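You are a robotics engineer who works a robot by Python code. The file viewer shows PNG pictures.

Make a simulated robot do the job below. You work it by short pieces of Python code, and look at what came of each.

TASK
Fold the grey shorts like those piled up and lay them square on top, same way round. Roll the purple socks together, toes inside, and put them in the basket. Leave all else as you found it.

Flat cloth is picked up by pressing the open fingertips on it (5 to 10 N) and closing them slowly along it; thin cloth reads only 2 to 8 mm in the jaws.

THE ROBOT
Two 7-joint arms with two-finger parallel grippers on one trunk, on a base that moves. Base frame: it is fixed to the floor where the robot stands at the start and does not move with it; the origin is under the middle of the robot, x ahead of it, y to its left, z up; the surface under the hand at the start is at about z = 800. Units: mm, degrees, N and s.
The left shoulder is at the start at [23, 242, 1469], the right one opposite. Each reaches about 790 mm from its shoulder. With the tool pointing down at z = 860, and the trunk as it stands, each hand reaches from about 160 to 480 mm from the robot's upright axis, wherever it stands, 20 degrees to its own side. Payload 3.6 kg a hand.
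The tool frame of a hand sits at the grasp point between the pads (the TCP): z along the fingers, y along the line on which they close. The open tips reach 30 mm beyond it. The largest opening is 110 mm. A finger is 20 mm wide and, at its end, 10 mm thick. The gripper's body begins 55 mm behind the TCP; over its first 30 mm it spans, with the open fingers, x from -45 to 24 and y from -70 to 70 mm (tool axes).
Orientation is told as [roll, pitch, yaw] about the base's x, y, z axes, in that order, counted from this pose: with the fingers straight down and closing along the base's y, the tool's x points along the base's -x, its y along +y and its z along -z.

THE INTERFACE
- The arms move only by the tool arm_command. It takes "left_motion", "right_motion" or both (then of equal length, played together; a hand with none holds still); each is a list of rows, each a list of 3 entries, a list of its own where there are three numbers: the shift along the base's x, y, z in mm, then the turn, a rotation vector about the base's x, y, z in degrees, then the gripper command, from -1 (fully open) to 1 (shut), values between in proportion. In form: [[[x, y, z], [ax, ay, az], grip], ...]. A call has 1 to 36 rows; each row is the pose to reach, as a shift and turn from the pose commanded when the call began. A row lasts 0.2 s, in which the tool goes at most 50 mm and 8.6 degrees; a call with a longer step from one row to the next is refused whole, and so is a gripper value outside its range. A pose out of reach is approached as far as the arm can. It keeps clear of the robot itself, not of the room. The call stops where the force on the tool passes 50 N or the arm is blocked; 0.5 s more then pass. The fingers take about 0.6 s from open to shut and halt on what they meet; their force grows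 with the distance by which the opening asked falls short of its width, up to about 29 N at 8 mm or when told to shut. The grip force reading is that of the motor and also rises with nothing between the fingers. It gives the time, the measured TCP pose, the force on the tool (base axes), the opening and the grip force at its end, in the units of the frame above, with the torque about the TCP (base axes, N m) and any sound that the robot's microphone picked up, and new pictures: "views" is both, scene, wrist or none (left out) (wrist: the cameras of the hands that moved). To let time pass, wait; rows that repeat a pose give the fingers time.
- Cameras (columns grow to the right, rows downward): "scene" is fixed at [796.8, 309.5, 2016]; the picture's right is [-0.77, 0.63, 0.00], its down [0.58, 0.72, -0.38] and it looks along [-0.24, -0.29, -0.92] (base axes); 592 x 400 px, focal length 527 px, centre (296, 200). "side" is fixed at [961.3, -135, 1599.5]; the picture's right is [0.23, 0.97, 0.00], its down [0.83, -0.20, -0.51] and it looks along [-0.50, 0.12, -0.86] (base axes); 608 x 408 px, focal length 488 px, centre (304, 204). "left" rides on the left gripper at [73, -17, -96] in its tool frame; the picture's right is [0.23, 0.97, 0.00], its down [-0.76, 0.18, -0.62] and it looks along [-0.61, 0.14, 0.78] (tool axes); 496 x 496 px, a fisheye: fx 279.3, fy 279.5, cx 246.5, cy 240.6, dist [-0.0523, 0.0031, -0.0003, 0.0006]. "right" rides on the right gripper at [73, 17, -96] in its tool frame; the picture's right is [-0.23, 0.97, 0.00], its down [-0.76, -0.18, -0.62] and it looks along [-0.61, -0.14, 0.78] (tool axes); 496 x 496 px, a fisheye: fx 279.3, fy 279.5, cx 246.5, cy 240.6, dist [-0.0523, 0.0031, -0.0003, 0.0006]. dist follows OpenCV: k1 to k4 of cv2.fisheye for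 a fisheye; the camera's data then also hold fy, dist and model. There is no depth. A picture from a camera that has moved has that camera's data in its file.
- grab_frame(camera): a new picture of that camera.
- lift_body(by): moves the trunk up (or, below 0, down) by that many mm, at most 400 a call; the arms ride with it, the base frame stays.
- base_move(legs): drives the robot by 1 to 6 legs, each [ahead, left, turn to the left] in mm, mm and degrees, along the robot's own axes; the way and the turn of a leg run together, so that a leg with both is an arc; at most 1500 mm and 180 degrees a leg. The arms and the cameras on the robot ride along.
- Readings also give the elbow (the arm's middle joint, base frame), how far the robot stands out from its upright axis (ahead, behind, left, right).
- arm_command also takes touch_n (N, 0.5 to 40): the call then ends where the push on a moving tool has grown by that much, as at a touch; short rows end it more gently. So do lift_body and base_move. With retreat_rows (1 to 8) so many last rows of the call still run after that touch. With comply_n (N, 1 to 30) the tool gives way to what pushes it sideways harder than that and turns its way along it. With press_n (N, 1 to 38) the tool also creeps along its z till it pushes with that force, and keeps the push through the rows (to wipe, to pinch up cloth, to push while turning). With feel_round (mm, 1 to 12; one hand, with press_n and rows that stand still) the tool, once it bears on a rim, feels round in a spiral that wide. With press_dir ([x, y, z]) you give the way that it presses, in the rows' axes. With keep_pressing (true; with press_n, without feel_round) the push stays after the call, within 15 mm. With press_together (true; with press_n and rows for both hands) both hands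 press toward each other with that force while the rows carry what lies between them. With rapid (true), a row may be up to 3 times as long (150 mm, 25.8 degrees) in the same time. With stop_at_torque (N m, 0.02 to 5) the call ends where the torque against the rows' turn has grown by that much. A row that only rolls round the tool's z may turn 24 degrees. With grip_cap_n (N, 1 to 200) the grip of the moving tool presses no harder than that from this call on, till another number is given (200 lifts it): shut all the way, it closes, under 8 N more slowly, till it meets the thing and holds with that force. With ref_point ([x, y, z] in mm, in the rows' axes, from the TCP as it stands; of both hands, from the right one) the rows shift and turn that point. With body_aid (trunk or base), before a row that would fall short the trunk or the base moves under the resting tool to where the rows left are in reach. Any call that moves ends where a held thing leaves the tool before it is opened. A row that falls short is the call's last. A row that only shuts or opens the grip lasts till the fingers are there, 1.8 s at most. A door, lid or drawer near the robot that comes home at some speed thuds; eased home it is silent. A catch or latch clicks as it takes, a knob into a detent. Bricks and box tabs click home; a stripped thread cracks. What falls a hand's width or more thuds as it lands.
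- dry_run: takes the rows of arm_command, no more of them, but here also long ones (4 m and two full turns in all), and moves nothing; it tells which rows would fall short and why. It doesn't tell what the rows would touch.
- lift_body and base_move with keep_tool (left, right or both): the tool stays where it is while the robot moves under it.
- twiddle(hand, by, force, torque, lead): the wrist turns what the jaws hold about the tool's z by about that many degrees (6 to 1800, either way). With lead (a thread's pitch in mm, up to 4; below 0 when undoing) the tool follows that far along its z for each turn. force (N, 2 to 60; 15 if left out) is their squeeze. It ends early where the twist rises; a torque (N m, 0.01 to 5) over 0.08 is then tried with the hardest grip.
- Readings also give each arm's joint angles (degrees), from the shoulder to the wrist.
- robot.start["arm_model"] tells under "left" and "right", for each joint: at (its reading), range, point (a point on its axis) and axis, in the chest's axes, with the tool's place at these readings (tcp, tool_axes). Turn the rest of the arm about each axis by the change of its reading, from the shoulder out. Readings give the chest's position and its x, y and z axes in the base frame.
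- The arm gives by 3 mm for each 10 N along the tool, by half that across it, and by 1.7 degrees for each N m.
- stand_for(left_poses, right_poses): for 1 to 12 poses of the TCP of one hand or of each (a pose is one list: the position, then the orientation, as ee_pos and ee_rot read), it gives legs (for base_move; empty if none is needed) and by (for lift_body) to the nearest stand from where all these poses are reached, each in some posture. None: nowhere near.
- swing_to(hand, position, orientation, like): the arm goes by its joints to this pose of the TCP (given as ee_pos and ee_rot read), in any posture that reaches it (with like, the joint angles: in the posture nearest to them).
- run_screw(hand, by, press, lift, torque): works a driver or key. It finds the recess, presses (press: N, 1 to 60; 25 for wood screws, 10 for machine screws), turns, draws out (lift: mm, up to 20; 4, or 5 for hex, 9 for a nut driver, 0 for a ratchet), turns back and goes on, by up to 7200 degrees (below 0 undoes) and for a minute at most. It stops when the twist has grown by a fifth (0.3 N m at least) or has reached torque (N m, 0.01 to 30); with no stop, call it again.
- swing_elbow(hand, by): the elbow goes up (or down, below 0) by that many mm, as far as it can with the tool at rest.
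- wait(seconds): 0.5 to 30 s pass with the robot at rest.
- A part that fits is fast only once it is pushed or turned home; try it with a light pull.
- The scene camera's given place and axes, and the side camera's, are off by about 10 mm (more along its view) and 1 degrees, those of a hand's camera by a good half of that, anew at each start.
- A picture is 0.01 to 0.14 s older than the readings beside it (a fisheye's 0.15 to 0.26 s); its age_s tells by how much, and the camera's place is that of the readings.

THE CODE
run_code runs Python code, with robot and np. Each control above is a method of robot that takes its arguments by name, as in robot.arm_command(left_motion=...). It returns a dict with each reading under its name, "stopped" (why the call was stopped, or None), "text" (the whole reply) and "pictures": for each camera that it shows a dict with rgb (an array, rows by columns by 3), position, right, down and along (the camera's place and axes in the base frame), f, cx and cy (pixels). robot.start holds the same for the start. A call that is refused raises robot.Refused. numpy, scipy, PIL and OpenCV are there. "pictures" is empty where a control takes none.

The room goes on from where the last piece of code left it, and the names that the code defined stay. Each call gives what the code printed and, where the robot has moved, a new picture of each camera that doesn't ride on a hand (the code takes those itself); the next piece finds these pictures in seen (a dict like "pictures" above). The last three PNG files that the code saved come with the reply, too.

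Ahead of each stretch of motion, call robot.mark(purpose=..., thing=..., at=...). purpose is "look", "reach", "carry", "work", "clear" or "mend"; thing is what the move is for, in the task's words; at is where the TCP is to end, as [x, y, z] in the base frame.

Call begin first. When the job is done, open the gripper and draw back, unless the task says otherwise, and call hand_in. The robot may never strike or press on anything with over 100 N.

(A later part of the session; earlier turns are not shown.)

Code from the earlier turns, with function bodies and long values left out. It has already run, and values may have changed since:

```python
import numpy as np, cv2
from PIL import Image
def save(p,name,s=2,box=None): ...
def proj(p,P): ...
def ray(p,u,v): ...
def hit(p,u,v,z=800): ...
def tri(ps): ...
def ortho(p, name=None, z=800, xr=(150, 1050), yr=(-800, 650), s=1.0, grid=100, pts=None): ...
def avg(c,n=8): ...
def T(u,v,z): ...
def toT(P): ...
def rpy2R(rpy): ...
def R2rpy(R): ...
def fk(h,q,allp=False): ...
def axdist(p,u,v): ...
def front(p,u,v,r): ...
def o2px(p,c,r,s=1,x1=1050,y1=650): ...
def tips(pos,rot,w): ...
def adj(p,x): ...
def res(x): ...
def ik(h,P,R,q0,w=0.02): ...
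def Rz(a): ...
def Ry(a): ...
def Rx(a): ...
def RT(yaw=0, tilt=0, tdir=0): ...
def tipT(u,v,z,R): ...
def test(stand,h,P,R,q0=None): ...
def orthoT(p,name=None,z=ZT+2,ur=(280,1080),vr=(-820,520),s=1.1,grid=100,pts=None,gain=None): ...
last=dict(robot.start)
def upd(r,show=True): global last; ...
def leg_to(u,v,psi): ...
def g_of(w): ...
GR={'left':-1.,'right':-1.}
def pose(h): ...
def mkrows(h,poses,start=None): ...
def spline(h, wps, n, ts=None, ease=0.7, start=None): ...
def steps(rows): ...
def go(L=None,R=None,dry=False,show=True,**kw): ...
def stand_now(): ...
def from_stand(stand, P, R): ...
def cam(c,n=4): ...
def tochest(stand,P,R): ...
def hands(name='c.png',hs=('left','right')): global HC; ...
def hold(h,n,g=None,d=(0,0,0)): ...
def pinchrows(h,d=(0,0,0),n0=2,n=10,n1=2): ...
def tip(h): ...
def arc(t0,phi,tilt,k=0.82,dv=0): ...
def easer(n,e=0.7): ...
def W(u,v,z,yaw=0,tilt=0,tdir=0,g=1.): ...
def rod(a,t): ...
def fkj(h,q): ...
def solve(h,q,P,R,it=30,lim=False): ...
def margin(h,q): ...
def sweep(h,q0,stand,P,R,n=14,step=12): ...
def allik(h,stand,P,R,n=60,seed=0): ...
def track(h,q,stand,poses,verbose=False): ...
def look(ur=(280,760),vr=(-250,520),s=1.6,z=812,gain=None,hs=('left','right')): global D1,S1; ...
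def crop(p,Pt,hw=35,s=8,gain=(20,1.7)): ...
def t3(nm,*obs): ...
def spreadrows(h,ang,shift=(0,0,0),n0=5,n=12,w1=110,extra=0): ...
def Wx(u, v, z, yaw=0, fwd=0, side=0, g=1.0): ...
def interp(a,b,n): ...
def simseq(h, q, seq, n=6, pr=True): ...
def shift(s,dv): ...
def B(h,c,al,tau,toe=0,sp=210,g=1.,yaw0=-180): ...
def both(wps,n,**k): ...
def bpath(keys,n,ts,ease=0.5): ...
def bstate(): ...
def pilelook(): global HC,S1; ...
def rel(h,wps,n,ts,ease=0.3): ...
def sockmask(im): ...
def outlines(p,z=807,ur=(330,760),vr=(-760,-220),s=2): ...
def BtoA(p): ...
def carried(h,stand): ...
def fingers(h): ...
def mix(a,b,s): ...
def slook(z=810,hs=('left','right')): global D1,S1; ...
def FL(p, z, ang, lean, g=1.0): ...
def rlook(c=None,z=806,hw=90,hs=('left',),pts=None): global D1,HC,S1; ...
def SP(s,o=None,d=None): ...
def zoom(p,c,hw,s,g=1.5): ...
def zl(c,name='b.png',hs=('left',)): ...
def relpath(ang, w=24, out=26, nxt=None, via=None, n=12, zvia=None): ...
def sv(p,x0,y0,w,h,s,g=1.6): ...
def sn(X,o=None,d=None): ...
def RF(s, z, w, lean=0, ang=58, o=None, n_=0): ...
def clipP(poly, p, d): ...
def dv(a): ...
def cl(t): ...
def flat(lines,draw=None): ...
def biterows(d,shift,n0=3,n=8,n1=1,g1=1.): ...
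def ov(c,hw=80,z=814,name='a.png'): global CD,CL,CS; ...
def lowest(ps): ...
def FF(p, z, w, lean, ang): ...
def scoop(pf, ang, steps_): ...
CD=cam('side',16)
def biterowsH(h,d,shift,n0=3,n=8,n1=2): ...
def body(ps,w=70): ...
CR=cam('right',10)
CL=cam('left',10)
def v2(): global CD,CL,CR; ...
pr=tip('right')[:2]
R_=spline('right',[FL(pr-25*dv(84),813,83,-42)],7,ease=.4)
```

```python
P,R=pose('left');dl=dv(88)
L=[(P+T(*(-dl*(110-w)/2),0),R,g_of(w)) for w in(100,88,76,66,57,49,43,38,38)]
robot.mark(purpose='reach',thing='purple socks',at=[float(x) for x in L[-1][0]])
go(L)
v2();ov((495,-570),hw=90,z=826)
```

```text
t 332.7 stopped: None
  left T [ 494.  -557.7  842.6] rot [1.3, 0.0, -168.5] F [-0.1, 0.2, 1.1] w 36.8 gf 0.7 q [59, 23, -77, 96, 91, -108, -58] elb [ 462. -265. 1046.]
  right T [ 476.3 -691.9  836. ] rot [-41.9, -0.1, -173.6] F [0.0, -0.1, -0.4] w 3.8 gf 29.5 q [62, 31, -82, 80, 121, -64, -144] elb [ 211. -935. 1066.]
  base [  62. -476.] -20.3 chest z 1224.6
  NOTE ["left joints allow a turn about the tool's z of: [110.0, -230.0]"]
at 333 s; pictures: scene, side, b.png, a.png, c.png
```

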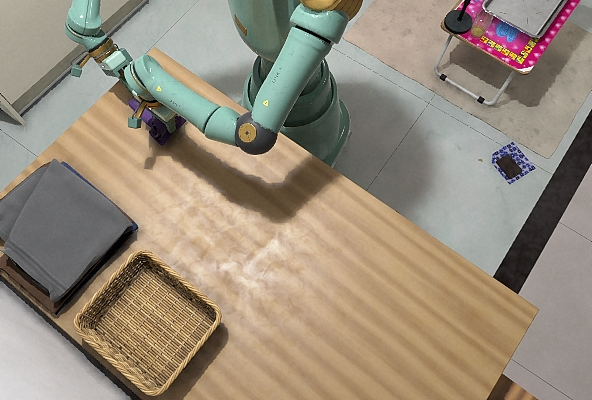

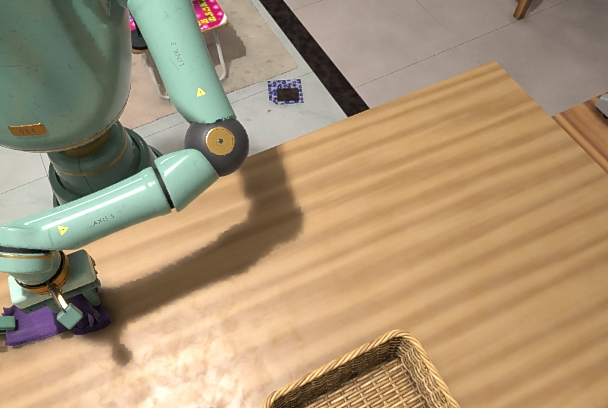

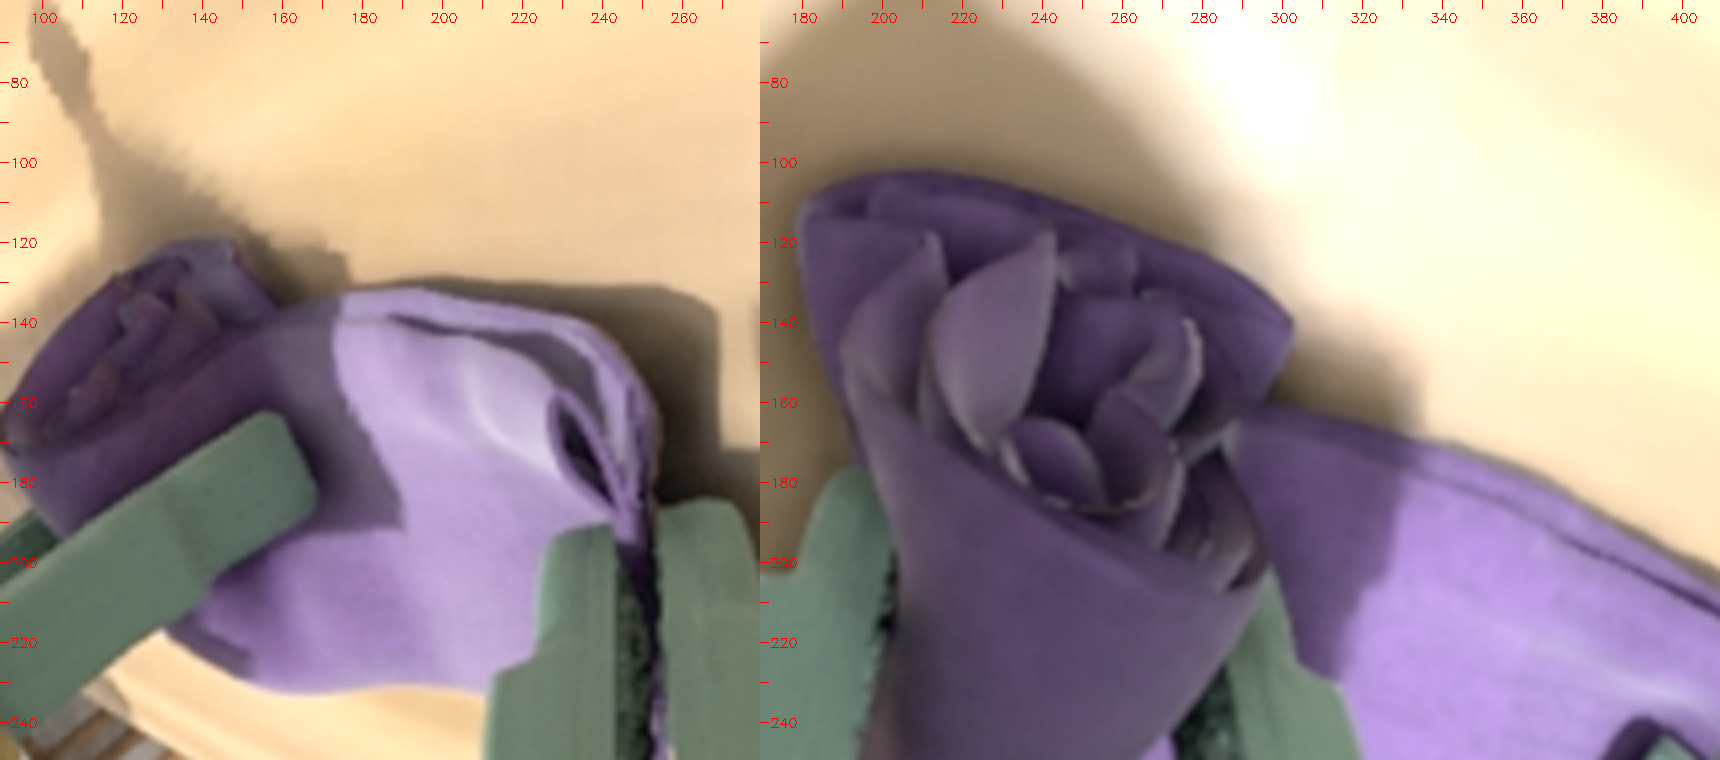

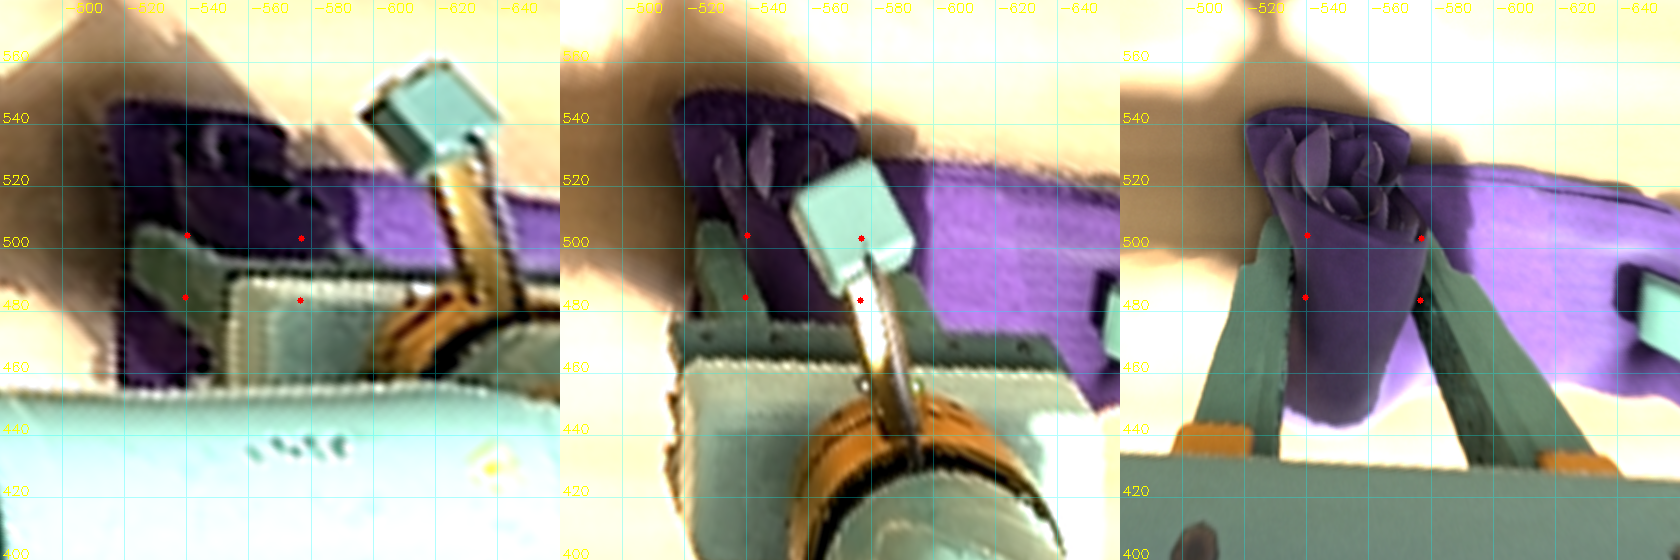

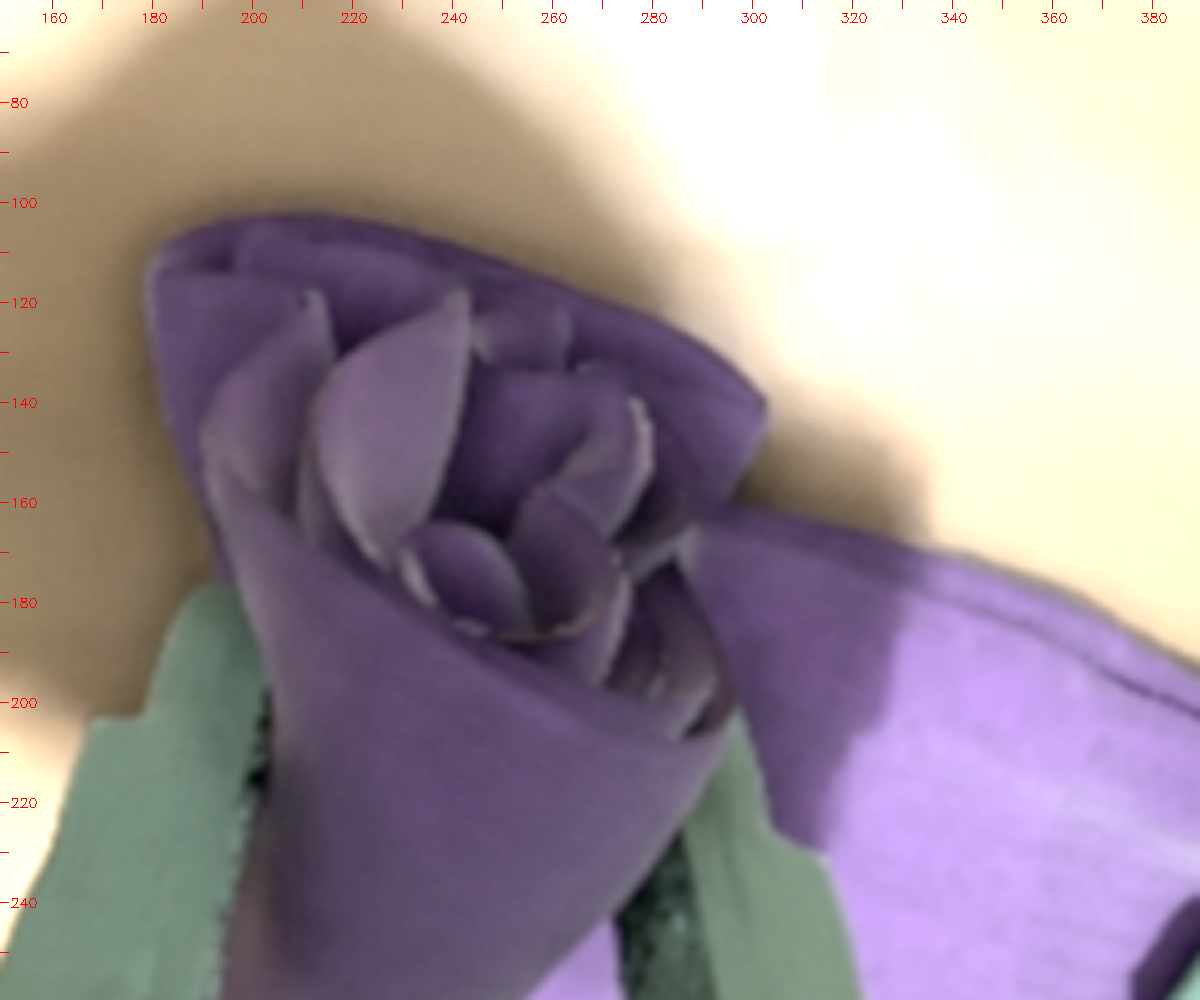

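```python
st=stand_now();qL=last['left_joint angles'];print(st)
def fp(ps): 
    P,R=ps[:2];return [float(x) for x in P]+[float(x) for x in R2rpy(R)]
for an,ln in[(180,12),(165,14),(150,15)]:
    poses=[FL((730,-232),925,an,ln),FL((875,-232),885,an,ln),FL((875,-232),820,an,ln)]
    print(an,robot.stand_for(left_poses=[fp(p) for p in poses])['text'])
```

```text
(np.float64(62.16045532766967), np.float64(-475.8728798675722), -20.3, 1224.6)
180 legs: [[75.0, 150.0, 0.0]]
by: -100.0
165 legs: [[75.0, 150.0, 0.0]]
by: -100.0
150 legs: [[75.0, 150.0, 0.0]]
by: -100.0
at 333 s; pictures: scene, side
```

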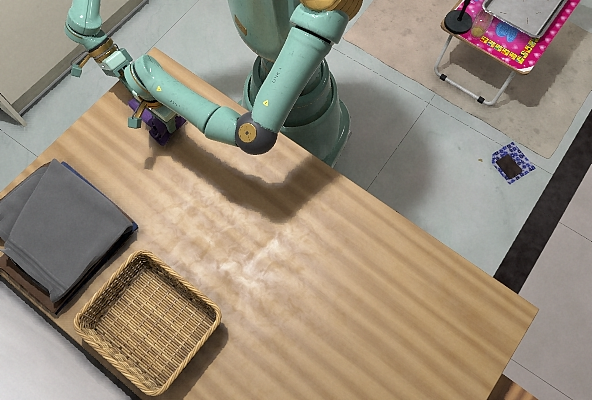

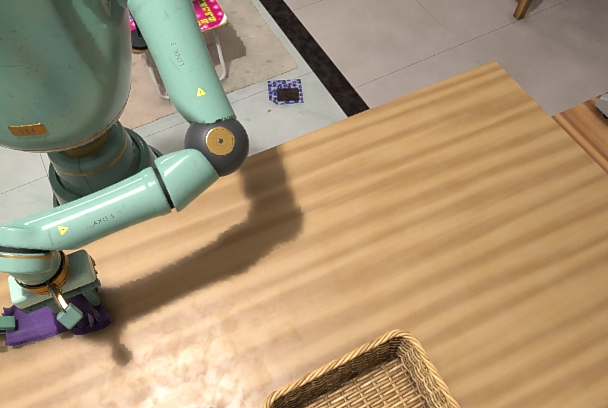

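```python
up=FL((505,-545),925,100,3)
def tryst(s2,an,ln,ue=872,ve=-240,pr=False):
    s2=(*s2,1224.6)
    q,res=simseq('left',qL,[(st,(*pose('left'),1.)),(st,FL((500,-550),900,95,2)),(st,FL((560,-440),928,135,8))],pr=False)
    pose_c=FL((560,-440),928,135,8);p,r,_,_=tochest(st,*pose_c[:2]);_,_,Rc2,o2=tochest(s2,*pose_c[:2]);pc_=(Rc2@p+o2,Rc2@r,1.)
    q,res2=simseq('left',q,[(s2,pc_),(s2,FL((735,ve),920,an,ln)),(s2,FL((ue-30,ve),905,an,ln)),(s2,FL((ue,ve),822,an,ln))],pr=False)
    print(s2[:3],an,ln,np.round(toT(pc_[0])),[x[0] for x in res+res2],res2[-1][1:])
for s2 in[(184,-361,-20.3),(184,-361,-30),(175,-350,-38),(185,-330,-40)]:
    for an,ln in[(180,14),(165,18)]: tryst(s2,an,ln)
print(last['stands out'])
```

```text
(184, -361, -20.3) 180 14 [ 679. -322.  958.] [39, 29, 29, 34, 62] ([64, 40, -67, 66, 81, -84, -20], [595, -66, 1092])
(184, -361, -20.3) 165 18 [ 679. -322.  958.] [39, 29, 27, 31, 57] ([60, 43, -64, 71, 78, -78, -37], [584, -46, 1087])
(184, -361, -30) 180 14 [ 678. -406.  958.] [39, 29, 21, 26, 51] ([58, 57, -66, 79, 83, -80, -15], [616, -48, 1112])
(184, -361, -30) 165 18 [ 678. -406.  958.] [39, 29, 19, 23, 47] ([54, 60, -64, 83, 80, -72, -31], [606, -30, 1113])
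(175, -350, -38) 180 14 [ 658. -463.  958.] [39, 29, 17, 22, 47] ([54, 69, -68, 83, 85, -74, -13], [630, -45, 1137])
(175, -350, -38) 165 18 [ 658. -463.  958.] [39, 29, 15, 19, 43] ([51, 72, -67, 87, 82, -64, -29], [621, -29, 1142])
(185, -330, -40) 180 14 [ 664. -460.  958.] [39, 29, 15, 19, 43] ([54, 71, -69, 87, 84, -73, -8], [647, -33, 1142])
(185, -330, -40) 165 18 [ 664. -460.  958.] [39, 29, 12, 16, 40] ([50, 74, -68, 91, 80, -64, -23], [639, -17, 1148])
[580.0, 300.0, 400.0, 440.0]
at 333 s; pictures: none, as the robot has not moved
```

```python
for s2 in[(150,-375,-20.3),(165,-370,-20.3)]: tryst(s2,178,11,ue=860,ve=-235)
CS=cam('scene',6)
a=[np.asarray(orthoT(CS,None,z=z,ur=(740,1020),vr=(-380,-80),s=2.6,grid=20)) for z in(808,868)]
Image.fromarray(np.hstack(a)).save('a.png')
```

```text
(150, -375, -20.3) 178 11 [ 645. -336.  958.] [39, 29, 30, 44, 52] ([66, 37, -65, 54, 85, -84, -32], [569, -99, 1098])
(165, -370, -20.3) 178 11 [ 660. -331.  958.] [39, 29, 30, 41, 58] ([65, 39, -66, 60, 85, -85, -28], [579, -81, 1095])
at 333 s; pictures: a.png
```

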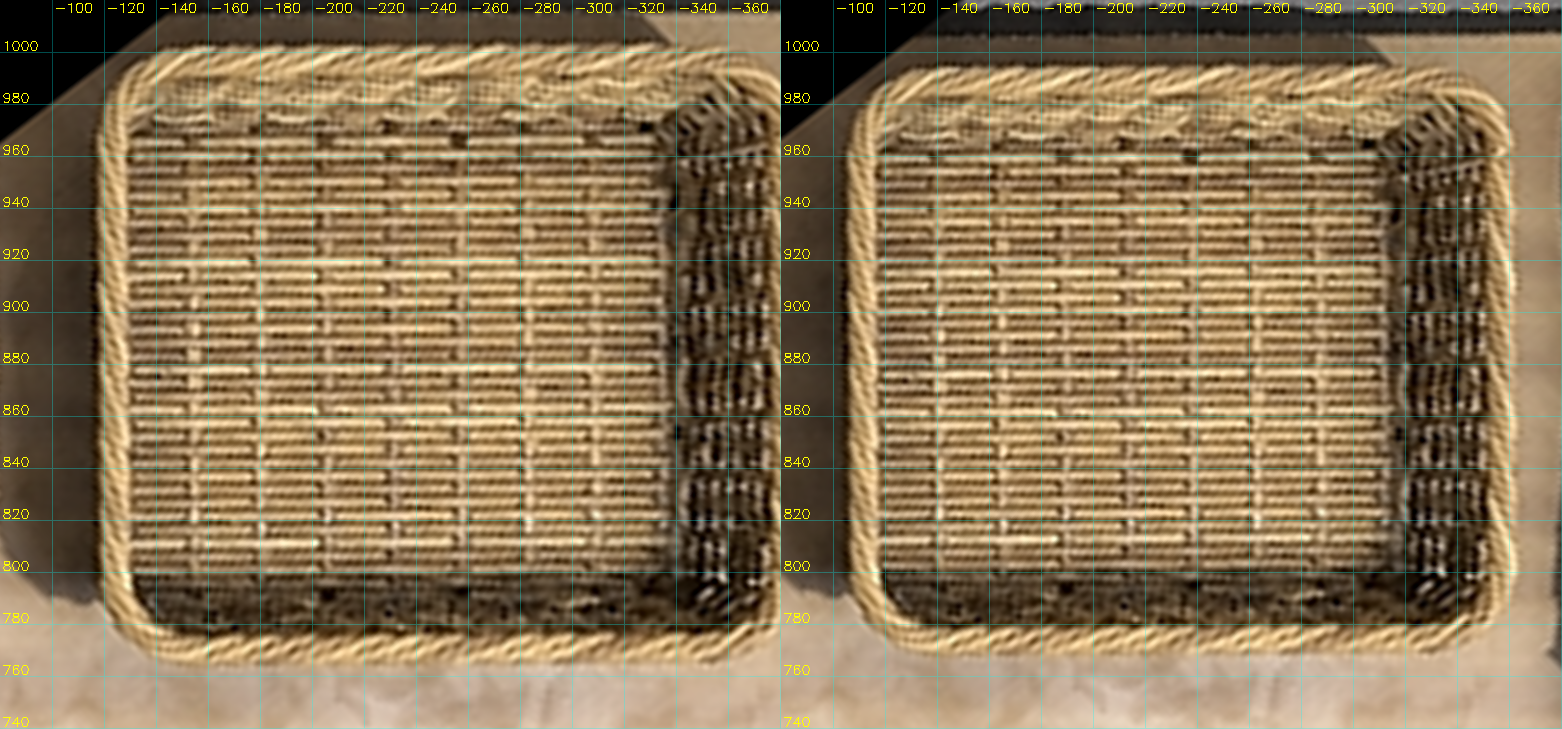

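```python
import inspect
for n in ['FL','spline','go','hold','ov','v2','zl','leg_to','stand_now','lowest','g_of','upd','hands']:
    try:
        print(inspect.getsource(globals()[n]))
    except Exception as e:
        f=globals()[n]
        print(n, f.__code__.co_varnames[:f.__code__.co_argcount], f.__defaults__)
print(GR)
print(tip('left'),tip('right'))
zl((490,-600,820),130)
v2()
```

```text
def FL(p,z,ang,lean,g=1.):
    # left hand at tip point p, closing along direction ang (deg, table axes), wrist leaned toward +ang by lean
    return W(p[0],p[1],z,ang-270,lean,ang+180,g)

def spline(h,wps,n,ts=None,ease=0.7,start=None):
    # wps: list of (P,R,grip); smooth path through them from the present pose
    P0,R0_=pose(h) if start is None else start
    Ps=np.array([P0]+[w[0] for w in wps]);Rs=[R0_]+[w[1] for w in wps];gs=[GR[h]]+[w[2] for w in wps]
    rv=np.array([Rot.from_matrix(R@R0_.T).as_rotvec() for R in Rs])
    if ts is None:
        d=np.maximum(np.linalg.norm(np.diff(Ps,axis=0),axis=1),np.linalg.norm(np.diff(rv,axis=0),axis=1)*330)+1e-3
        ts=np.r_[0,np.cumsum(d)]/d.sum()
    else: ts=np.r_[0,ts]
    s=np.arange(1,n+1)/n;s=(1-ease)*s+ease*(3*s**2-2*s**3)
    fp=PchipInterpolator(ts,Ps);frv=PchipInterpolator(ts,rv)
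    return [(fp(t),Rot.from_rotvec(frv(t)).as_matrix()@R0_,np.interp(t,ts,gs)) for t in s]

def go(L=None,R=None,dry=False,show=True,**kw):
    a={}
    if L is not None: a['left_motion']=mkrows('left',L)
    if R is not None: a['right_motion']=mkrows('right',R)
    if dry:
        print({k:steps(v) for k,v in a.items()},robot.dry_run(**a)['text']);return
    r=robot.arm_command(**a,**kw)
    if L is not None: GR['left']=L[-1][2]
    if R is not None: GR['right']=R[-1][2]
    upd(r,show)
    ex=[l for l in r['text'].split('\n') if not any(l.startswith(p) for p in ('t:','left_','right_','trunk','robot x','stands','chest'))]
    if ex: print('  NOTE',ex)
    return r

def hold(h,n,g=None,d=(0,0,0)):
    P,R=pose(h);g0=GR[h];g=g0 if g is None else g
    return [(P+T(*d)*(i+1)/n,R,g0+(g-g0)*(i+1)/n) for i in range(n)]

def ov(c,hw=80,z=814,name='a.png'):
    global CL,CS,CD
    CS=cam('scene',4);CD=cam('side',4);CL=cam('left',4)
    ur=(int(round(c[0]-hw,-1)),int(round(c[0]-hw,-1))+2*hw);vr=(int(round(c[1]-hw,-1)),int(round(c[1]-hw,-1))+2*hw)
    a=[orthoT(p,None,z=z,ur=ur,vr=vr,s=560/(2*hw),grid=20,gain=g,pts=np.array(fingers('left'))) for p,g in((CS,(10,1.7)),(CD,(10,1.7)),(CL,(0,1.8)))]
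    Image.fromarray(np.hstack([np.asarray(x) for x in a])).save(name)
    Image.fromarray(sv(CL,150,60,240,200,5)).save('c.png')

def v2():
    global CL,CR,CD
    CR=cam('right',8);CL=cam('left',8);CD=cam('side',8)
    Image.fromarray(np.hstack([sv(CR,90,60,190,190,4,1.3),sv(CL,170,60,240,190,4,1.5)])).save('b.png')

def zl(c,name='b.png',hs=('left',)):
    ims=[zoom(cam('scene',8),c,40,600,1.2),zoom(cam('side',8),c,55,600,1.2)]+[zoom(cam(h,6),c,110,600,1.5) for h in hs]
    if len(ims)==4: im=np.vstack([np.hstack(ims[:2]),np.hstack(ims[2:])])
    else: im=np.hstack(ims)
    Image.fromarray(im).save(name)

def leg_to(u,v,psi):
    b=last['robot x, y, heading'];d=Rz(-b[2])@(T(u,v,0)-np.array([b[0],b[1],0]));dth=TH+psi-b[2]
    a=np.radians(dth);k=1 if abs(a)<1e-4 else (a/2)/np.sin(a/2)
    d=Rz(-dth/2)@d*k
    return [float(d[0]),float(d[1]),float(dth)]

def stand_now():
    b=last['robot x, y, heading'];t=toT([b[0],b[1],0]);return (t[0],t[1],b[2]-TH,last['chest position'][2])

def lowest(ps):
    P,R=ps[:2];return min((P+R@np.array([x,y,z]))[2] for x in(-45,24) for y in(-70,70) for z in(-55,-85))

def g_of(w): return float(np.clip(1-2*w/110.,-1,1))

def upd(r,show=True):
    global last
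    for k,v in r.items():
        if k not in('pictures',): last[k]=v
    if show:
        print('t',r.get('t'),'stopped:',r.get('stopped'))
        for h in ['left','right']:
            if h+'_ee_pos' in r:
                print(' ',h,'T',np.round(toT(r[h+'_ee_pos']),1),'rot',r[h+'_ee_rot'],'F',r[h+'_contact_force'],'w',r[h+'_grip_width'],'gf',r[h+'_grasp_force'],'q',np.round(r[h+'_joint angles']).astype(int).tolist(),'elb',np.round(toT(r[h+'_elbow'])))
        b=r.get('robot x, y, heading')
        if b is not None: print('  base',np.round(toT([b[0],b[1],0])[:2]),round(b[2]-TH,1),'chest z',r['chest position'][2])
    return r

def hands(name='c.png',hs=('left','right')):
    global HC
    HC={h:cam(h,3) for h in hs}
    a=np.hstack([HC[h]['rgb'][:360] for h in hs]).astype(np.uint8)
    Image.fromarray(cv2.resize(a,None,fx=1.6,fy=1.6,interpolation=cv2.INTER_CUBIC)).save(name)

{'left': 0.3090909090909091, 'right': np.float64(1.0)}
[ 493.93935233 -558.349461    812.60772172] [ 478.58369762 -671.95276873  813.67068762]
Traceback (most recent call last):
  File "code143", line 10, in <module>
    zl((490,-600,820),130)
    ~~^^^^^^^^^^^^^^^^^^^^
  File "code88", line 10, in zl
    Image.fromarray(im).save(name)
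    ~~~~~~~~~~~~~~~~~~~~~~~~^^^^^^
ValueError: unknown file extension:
at 333 s; pictures: none, as the robot has not moved
```

```python
zl((490,-600,820),'a.png',hs=('left','right'))
ov((490,-600),100,820,'b.png')
```

```text
at 333 s; pictures: a.png, b.png, c.png
```

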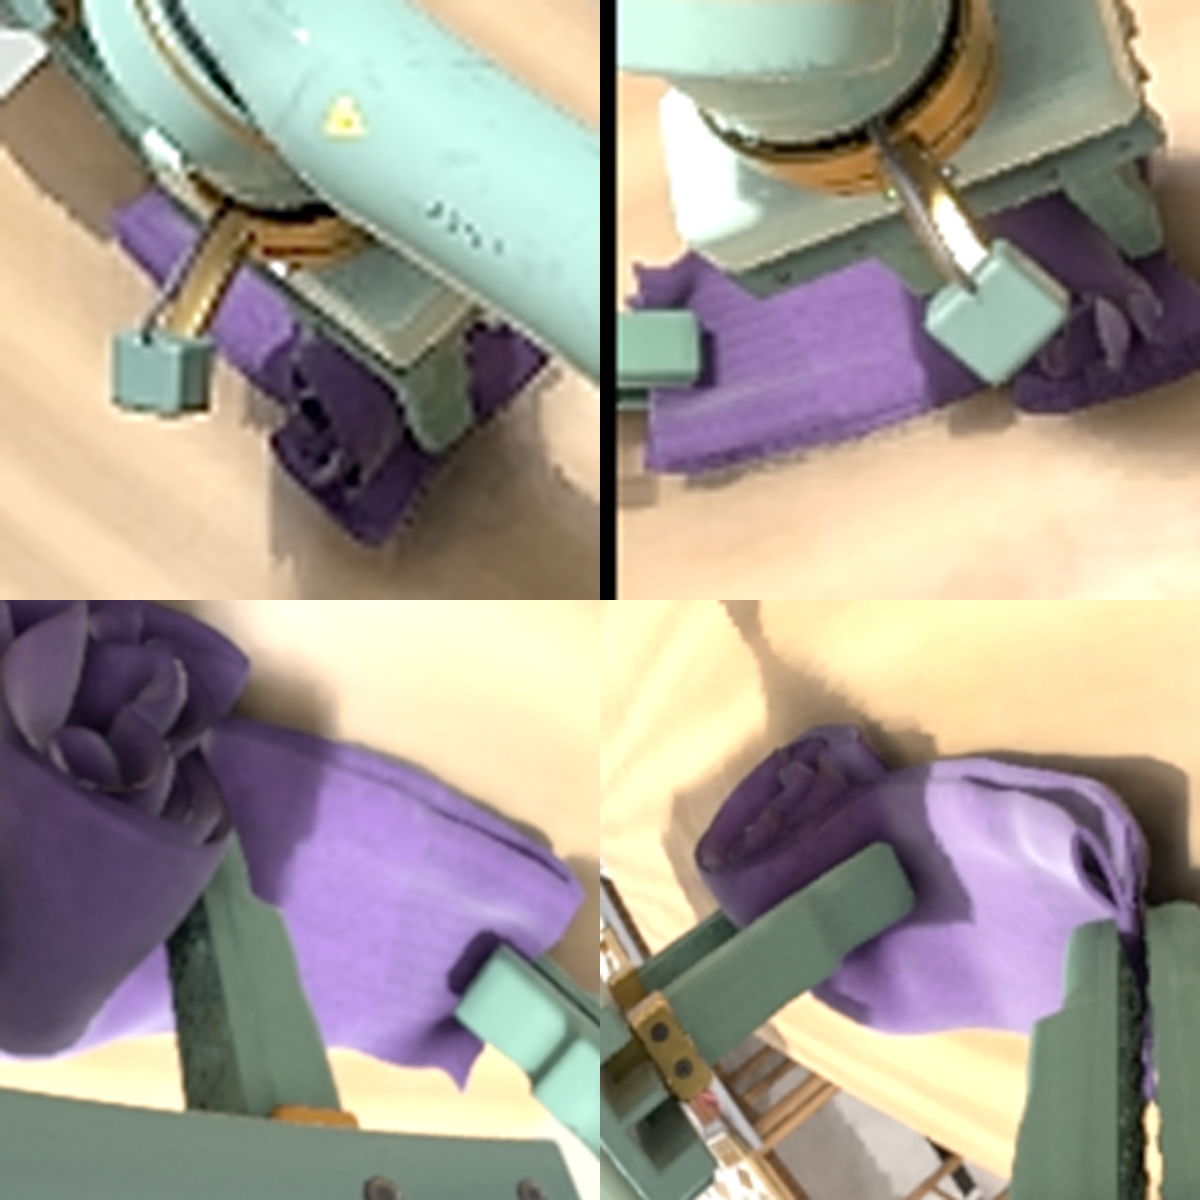

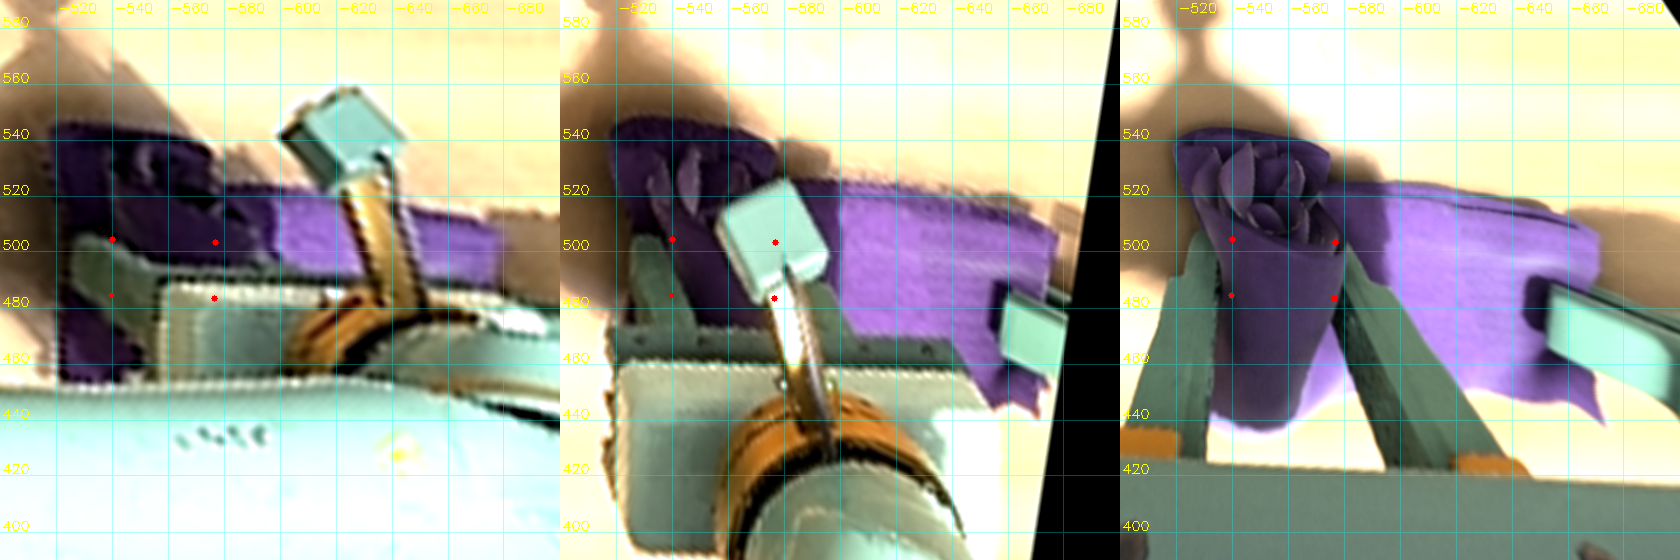

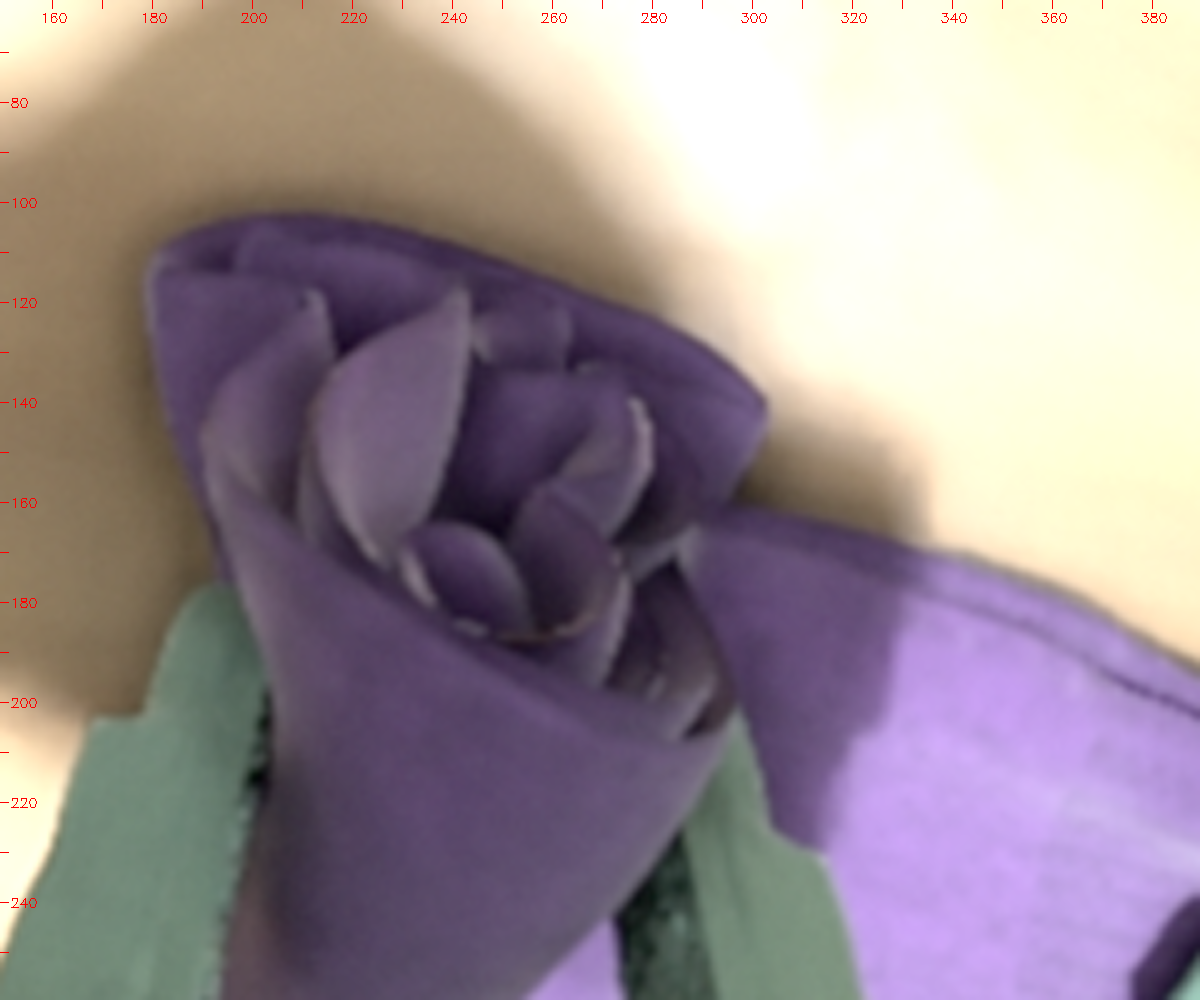

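```python
tR=tip('right');PR,RR=pose('right');PL,RL=pose('left')
Rw=[(PR+T(0,0,2),RR,g_of(14)),(PR+T(0,-2,6),RR,g_of(22)),FL((474,-698),842,83,-40,g_of(34)),FL((440,-745),905,83,-30,g_of(70))]
Rr=spline('right',Rw,12,ts=[.25,.42,.68,1.])
Lr=[(PL,RL,np.interp(i,[0,3],[GR['left'],g_of(30)])) for i in range(1,13)]
go(Lr,Rr,dry=True)
print([round(lowest(p)) for p in Rr])
```

```text
{'left_motion': (np.float64(0.0), np.float64(0.0)), 'right_motion': (np.float64(23.4), np.float64(2.8))} every row is in reach
[830, 831, 831, 833, 835, 841, 853, 868, 889, 911, 931, 944]
at 333 s; pictures: scene, side
```

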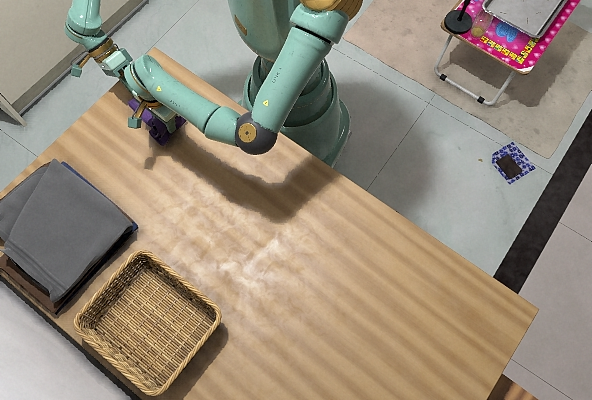

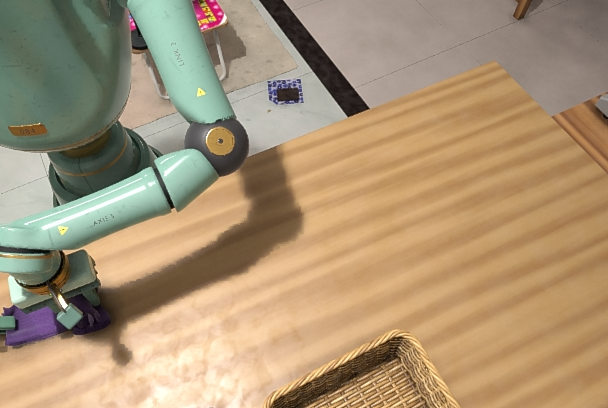

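```python
robot.mark(purpose='clear',thing='purple socks',at=Rr[-1][0].tolist())
go(Lr,Rr)
zl((490,-590,820),'a.png',hs=('left','right'))
```

```text
t 335.9 stopped: None
  left T [ 494.3 -558.3  842.3] rot [1.3, -0.1, -168.6] F [-0.4, -0.7, 1.4] w 28.8 gf 1.1 q [59, 23, -76, 96, 91, -108, -59] elb [ 462. -267. 1046.]
  right T [ 438.1 -760.1  931.2] rot [-29.7, 0.3, -174.1] F [0.0, -0.1, -0.6] w 69.4 gf 0.1 q [77, 46, -87, 101, 119, -74, -124] elb [ 178. -996. 1145.]
  base [  62. -476.] -20.3 chest z 1224.6
  NOTE ["left joints allow a turn about the tool's z of: [110.0, -230.0]", "right joints allow a turn about the tool's z of: [340.0, -50.0]"]
at 336 s; pictures: scene, side, a.png
```

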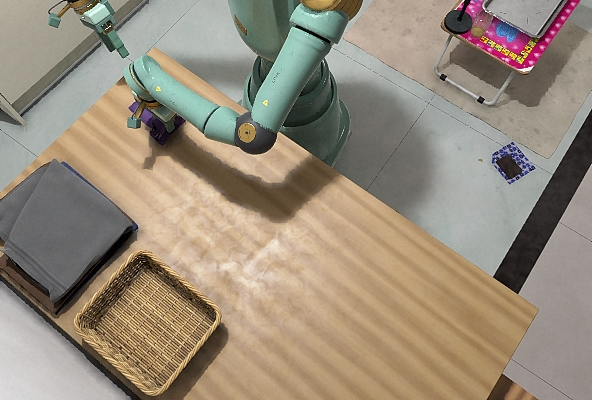

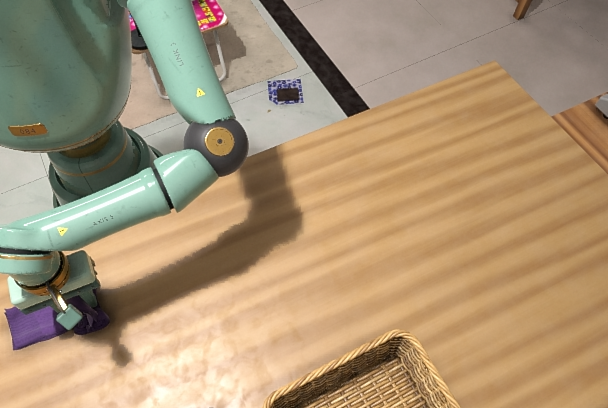

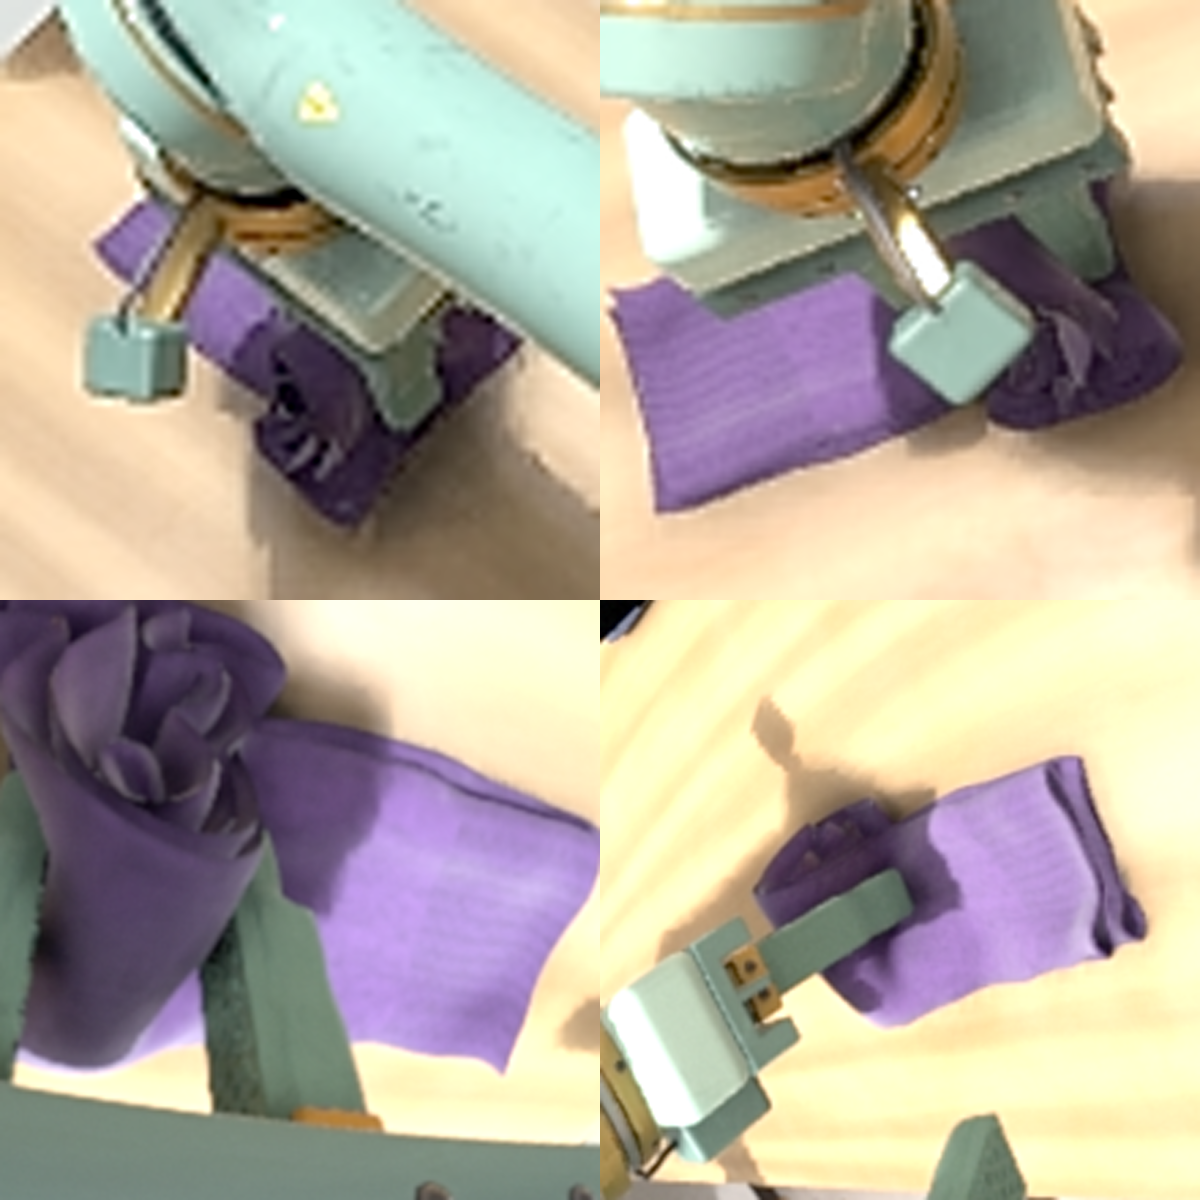

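```python
g30=g_of(30)
Lr=spline('left',[FL((495,-557),850,89,1,g30),FL((503,-545),900,96,2,g30),FL((560,-440),930,135,8,g30)],16,ts=[.24,.5,1.])
go(Lr,dry=True)
robot.mark(purpose='carry',thing='purple socks',at=Lr[-1][0].tolist())
go(Lr)
zl((555,-440,905),'a.png',hs=('left','right'))
```

```text
{'left_motion': (np.float64(19.4), np.float64(6.1))} every row is in reach
t 339.8 stopped: None
  left T [ 556.5 -437.1  960. ] rot [8.0, -0.2, -122.1] F [-0.3, -0.5, -0.4] w 28.5 gf 0.1 q [69, 50, -70, 115, 103, -108, -19] elb [ 469. -137. 1129.]
  right T [ 438.5 -759.7  930.8] rot [-29.8, 0.2, -174.1] F [0.0, -0.1, -0.4] w 69.4 gf 0.1 q [77, 46, -87, 101, 119, -74, -124] elb [ 179. -996. 1144.]
  base [  62. -476.] -20.3 chest z 1224.7
  NOTE ["left joints allow a turn about the tool's z of: [160.0, -190.0]"]
at 344 s; pictures: scene, side, a.png
```

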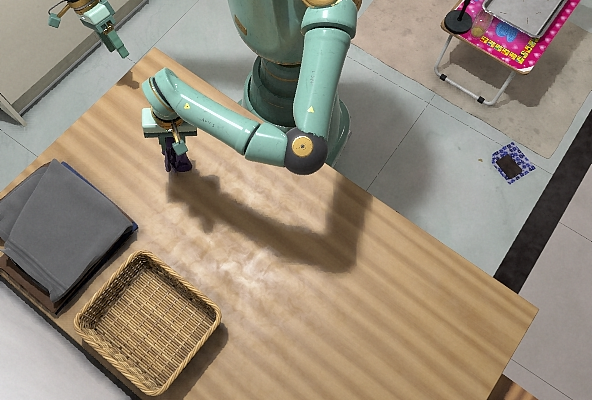

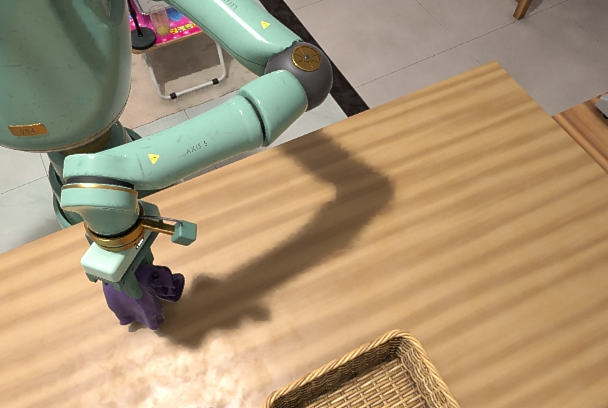

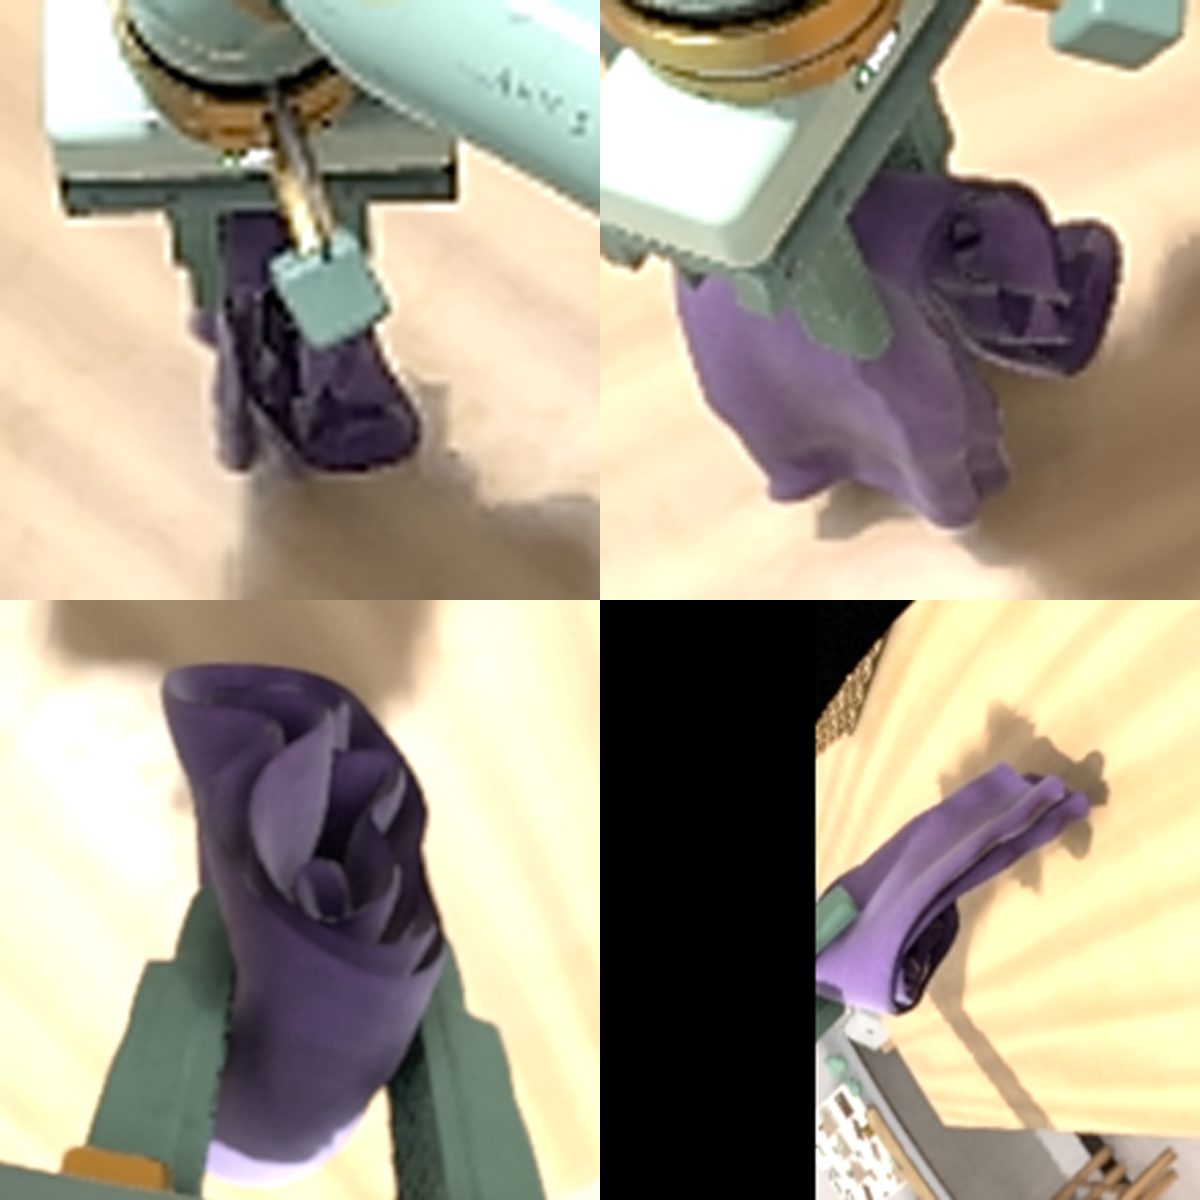

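```python
CS=cam('scene',10);CD=cam('side',10);CR=cam('right',10);CL=cam('left',8)
Image.fromarray(np.hstack([sv(CS,145,110,70,80,10,1.6),sv(CD,85,250,110,100,8,1.4)])).save('a.png')
Image.fromarray(sv(CR,0,80,180,200,5,1.2)).save('b.png')
```

```text
at 351 s; pictures: a.png, b.png
```

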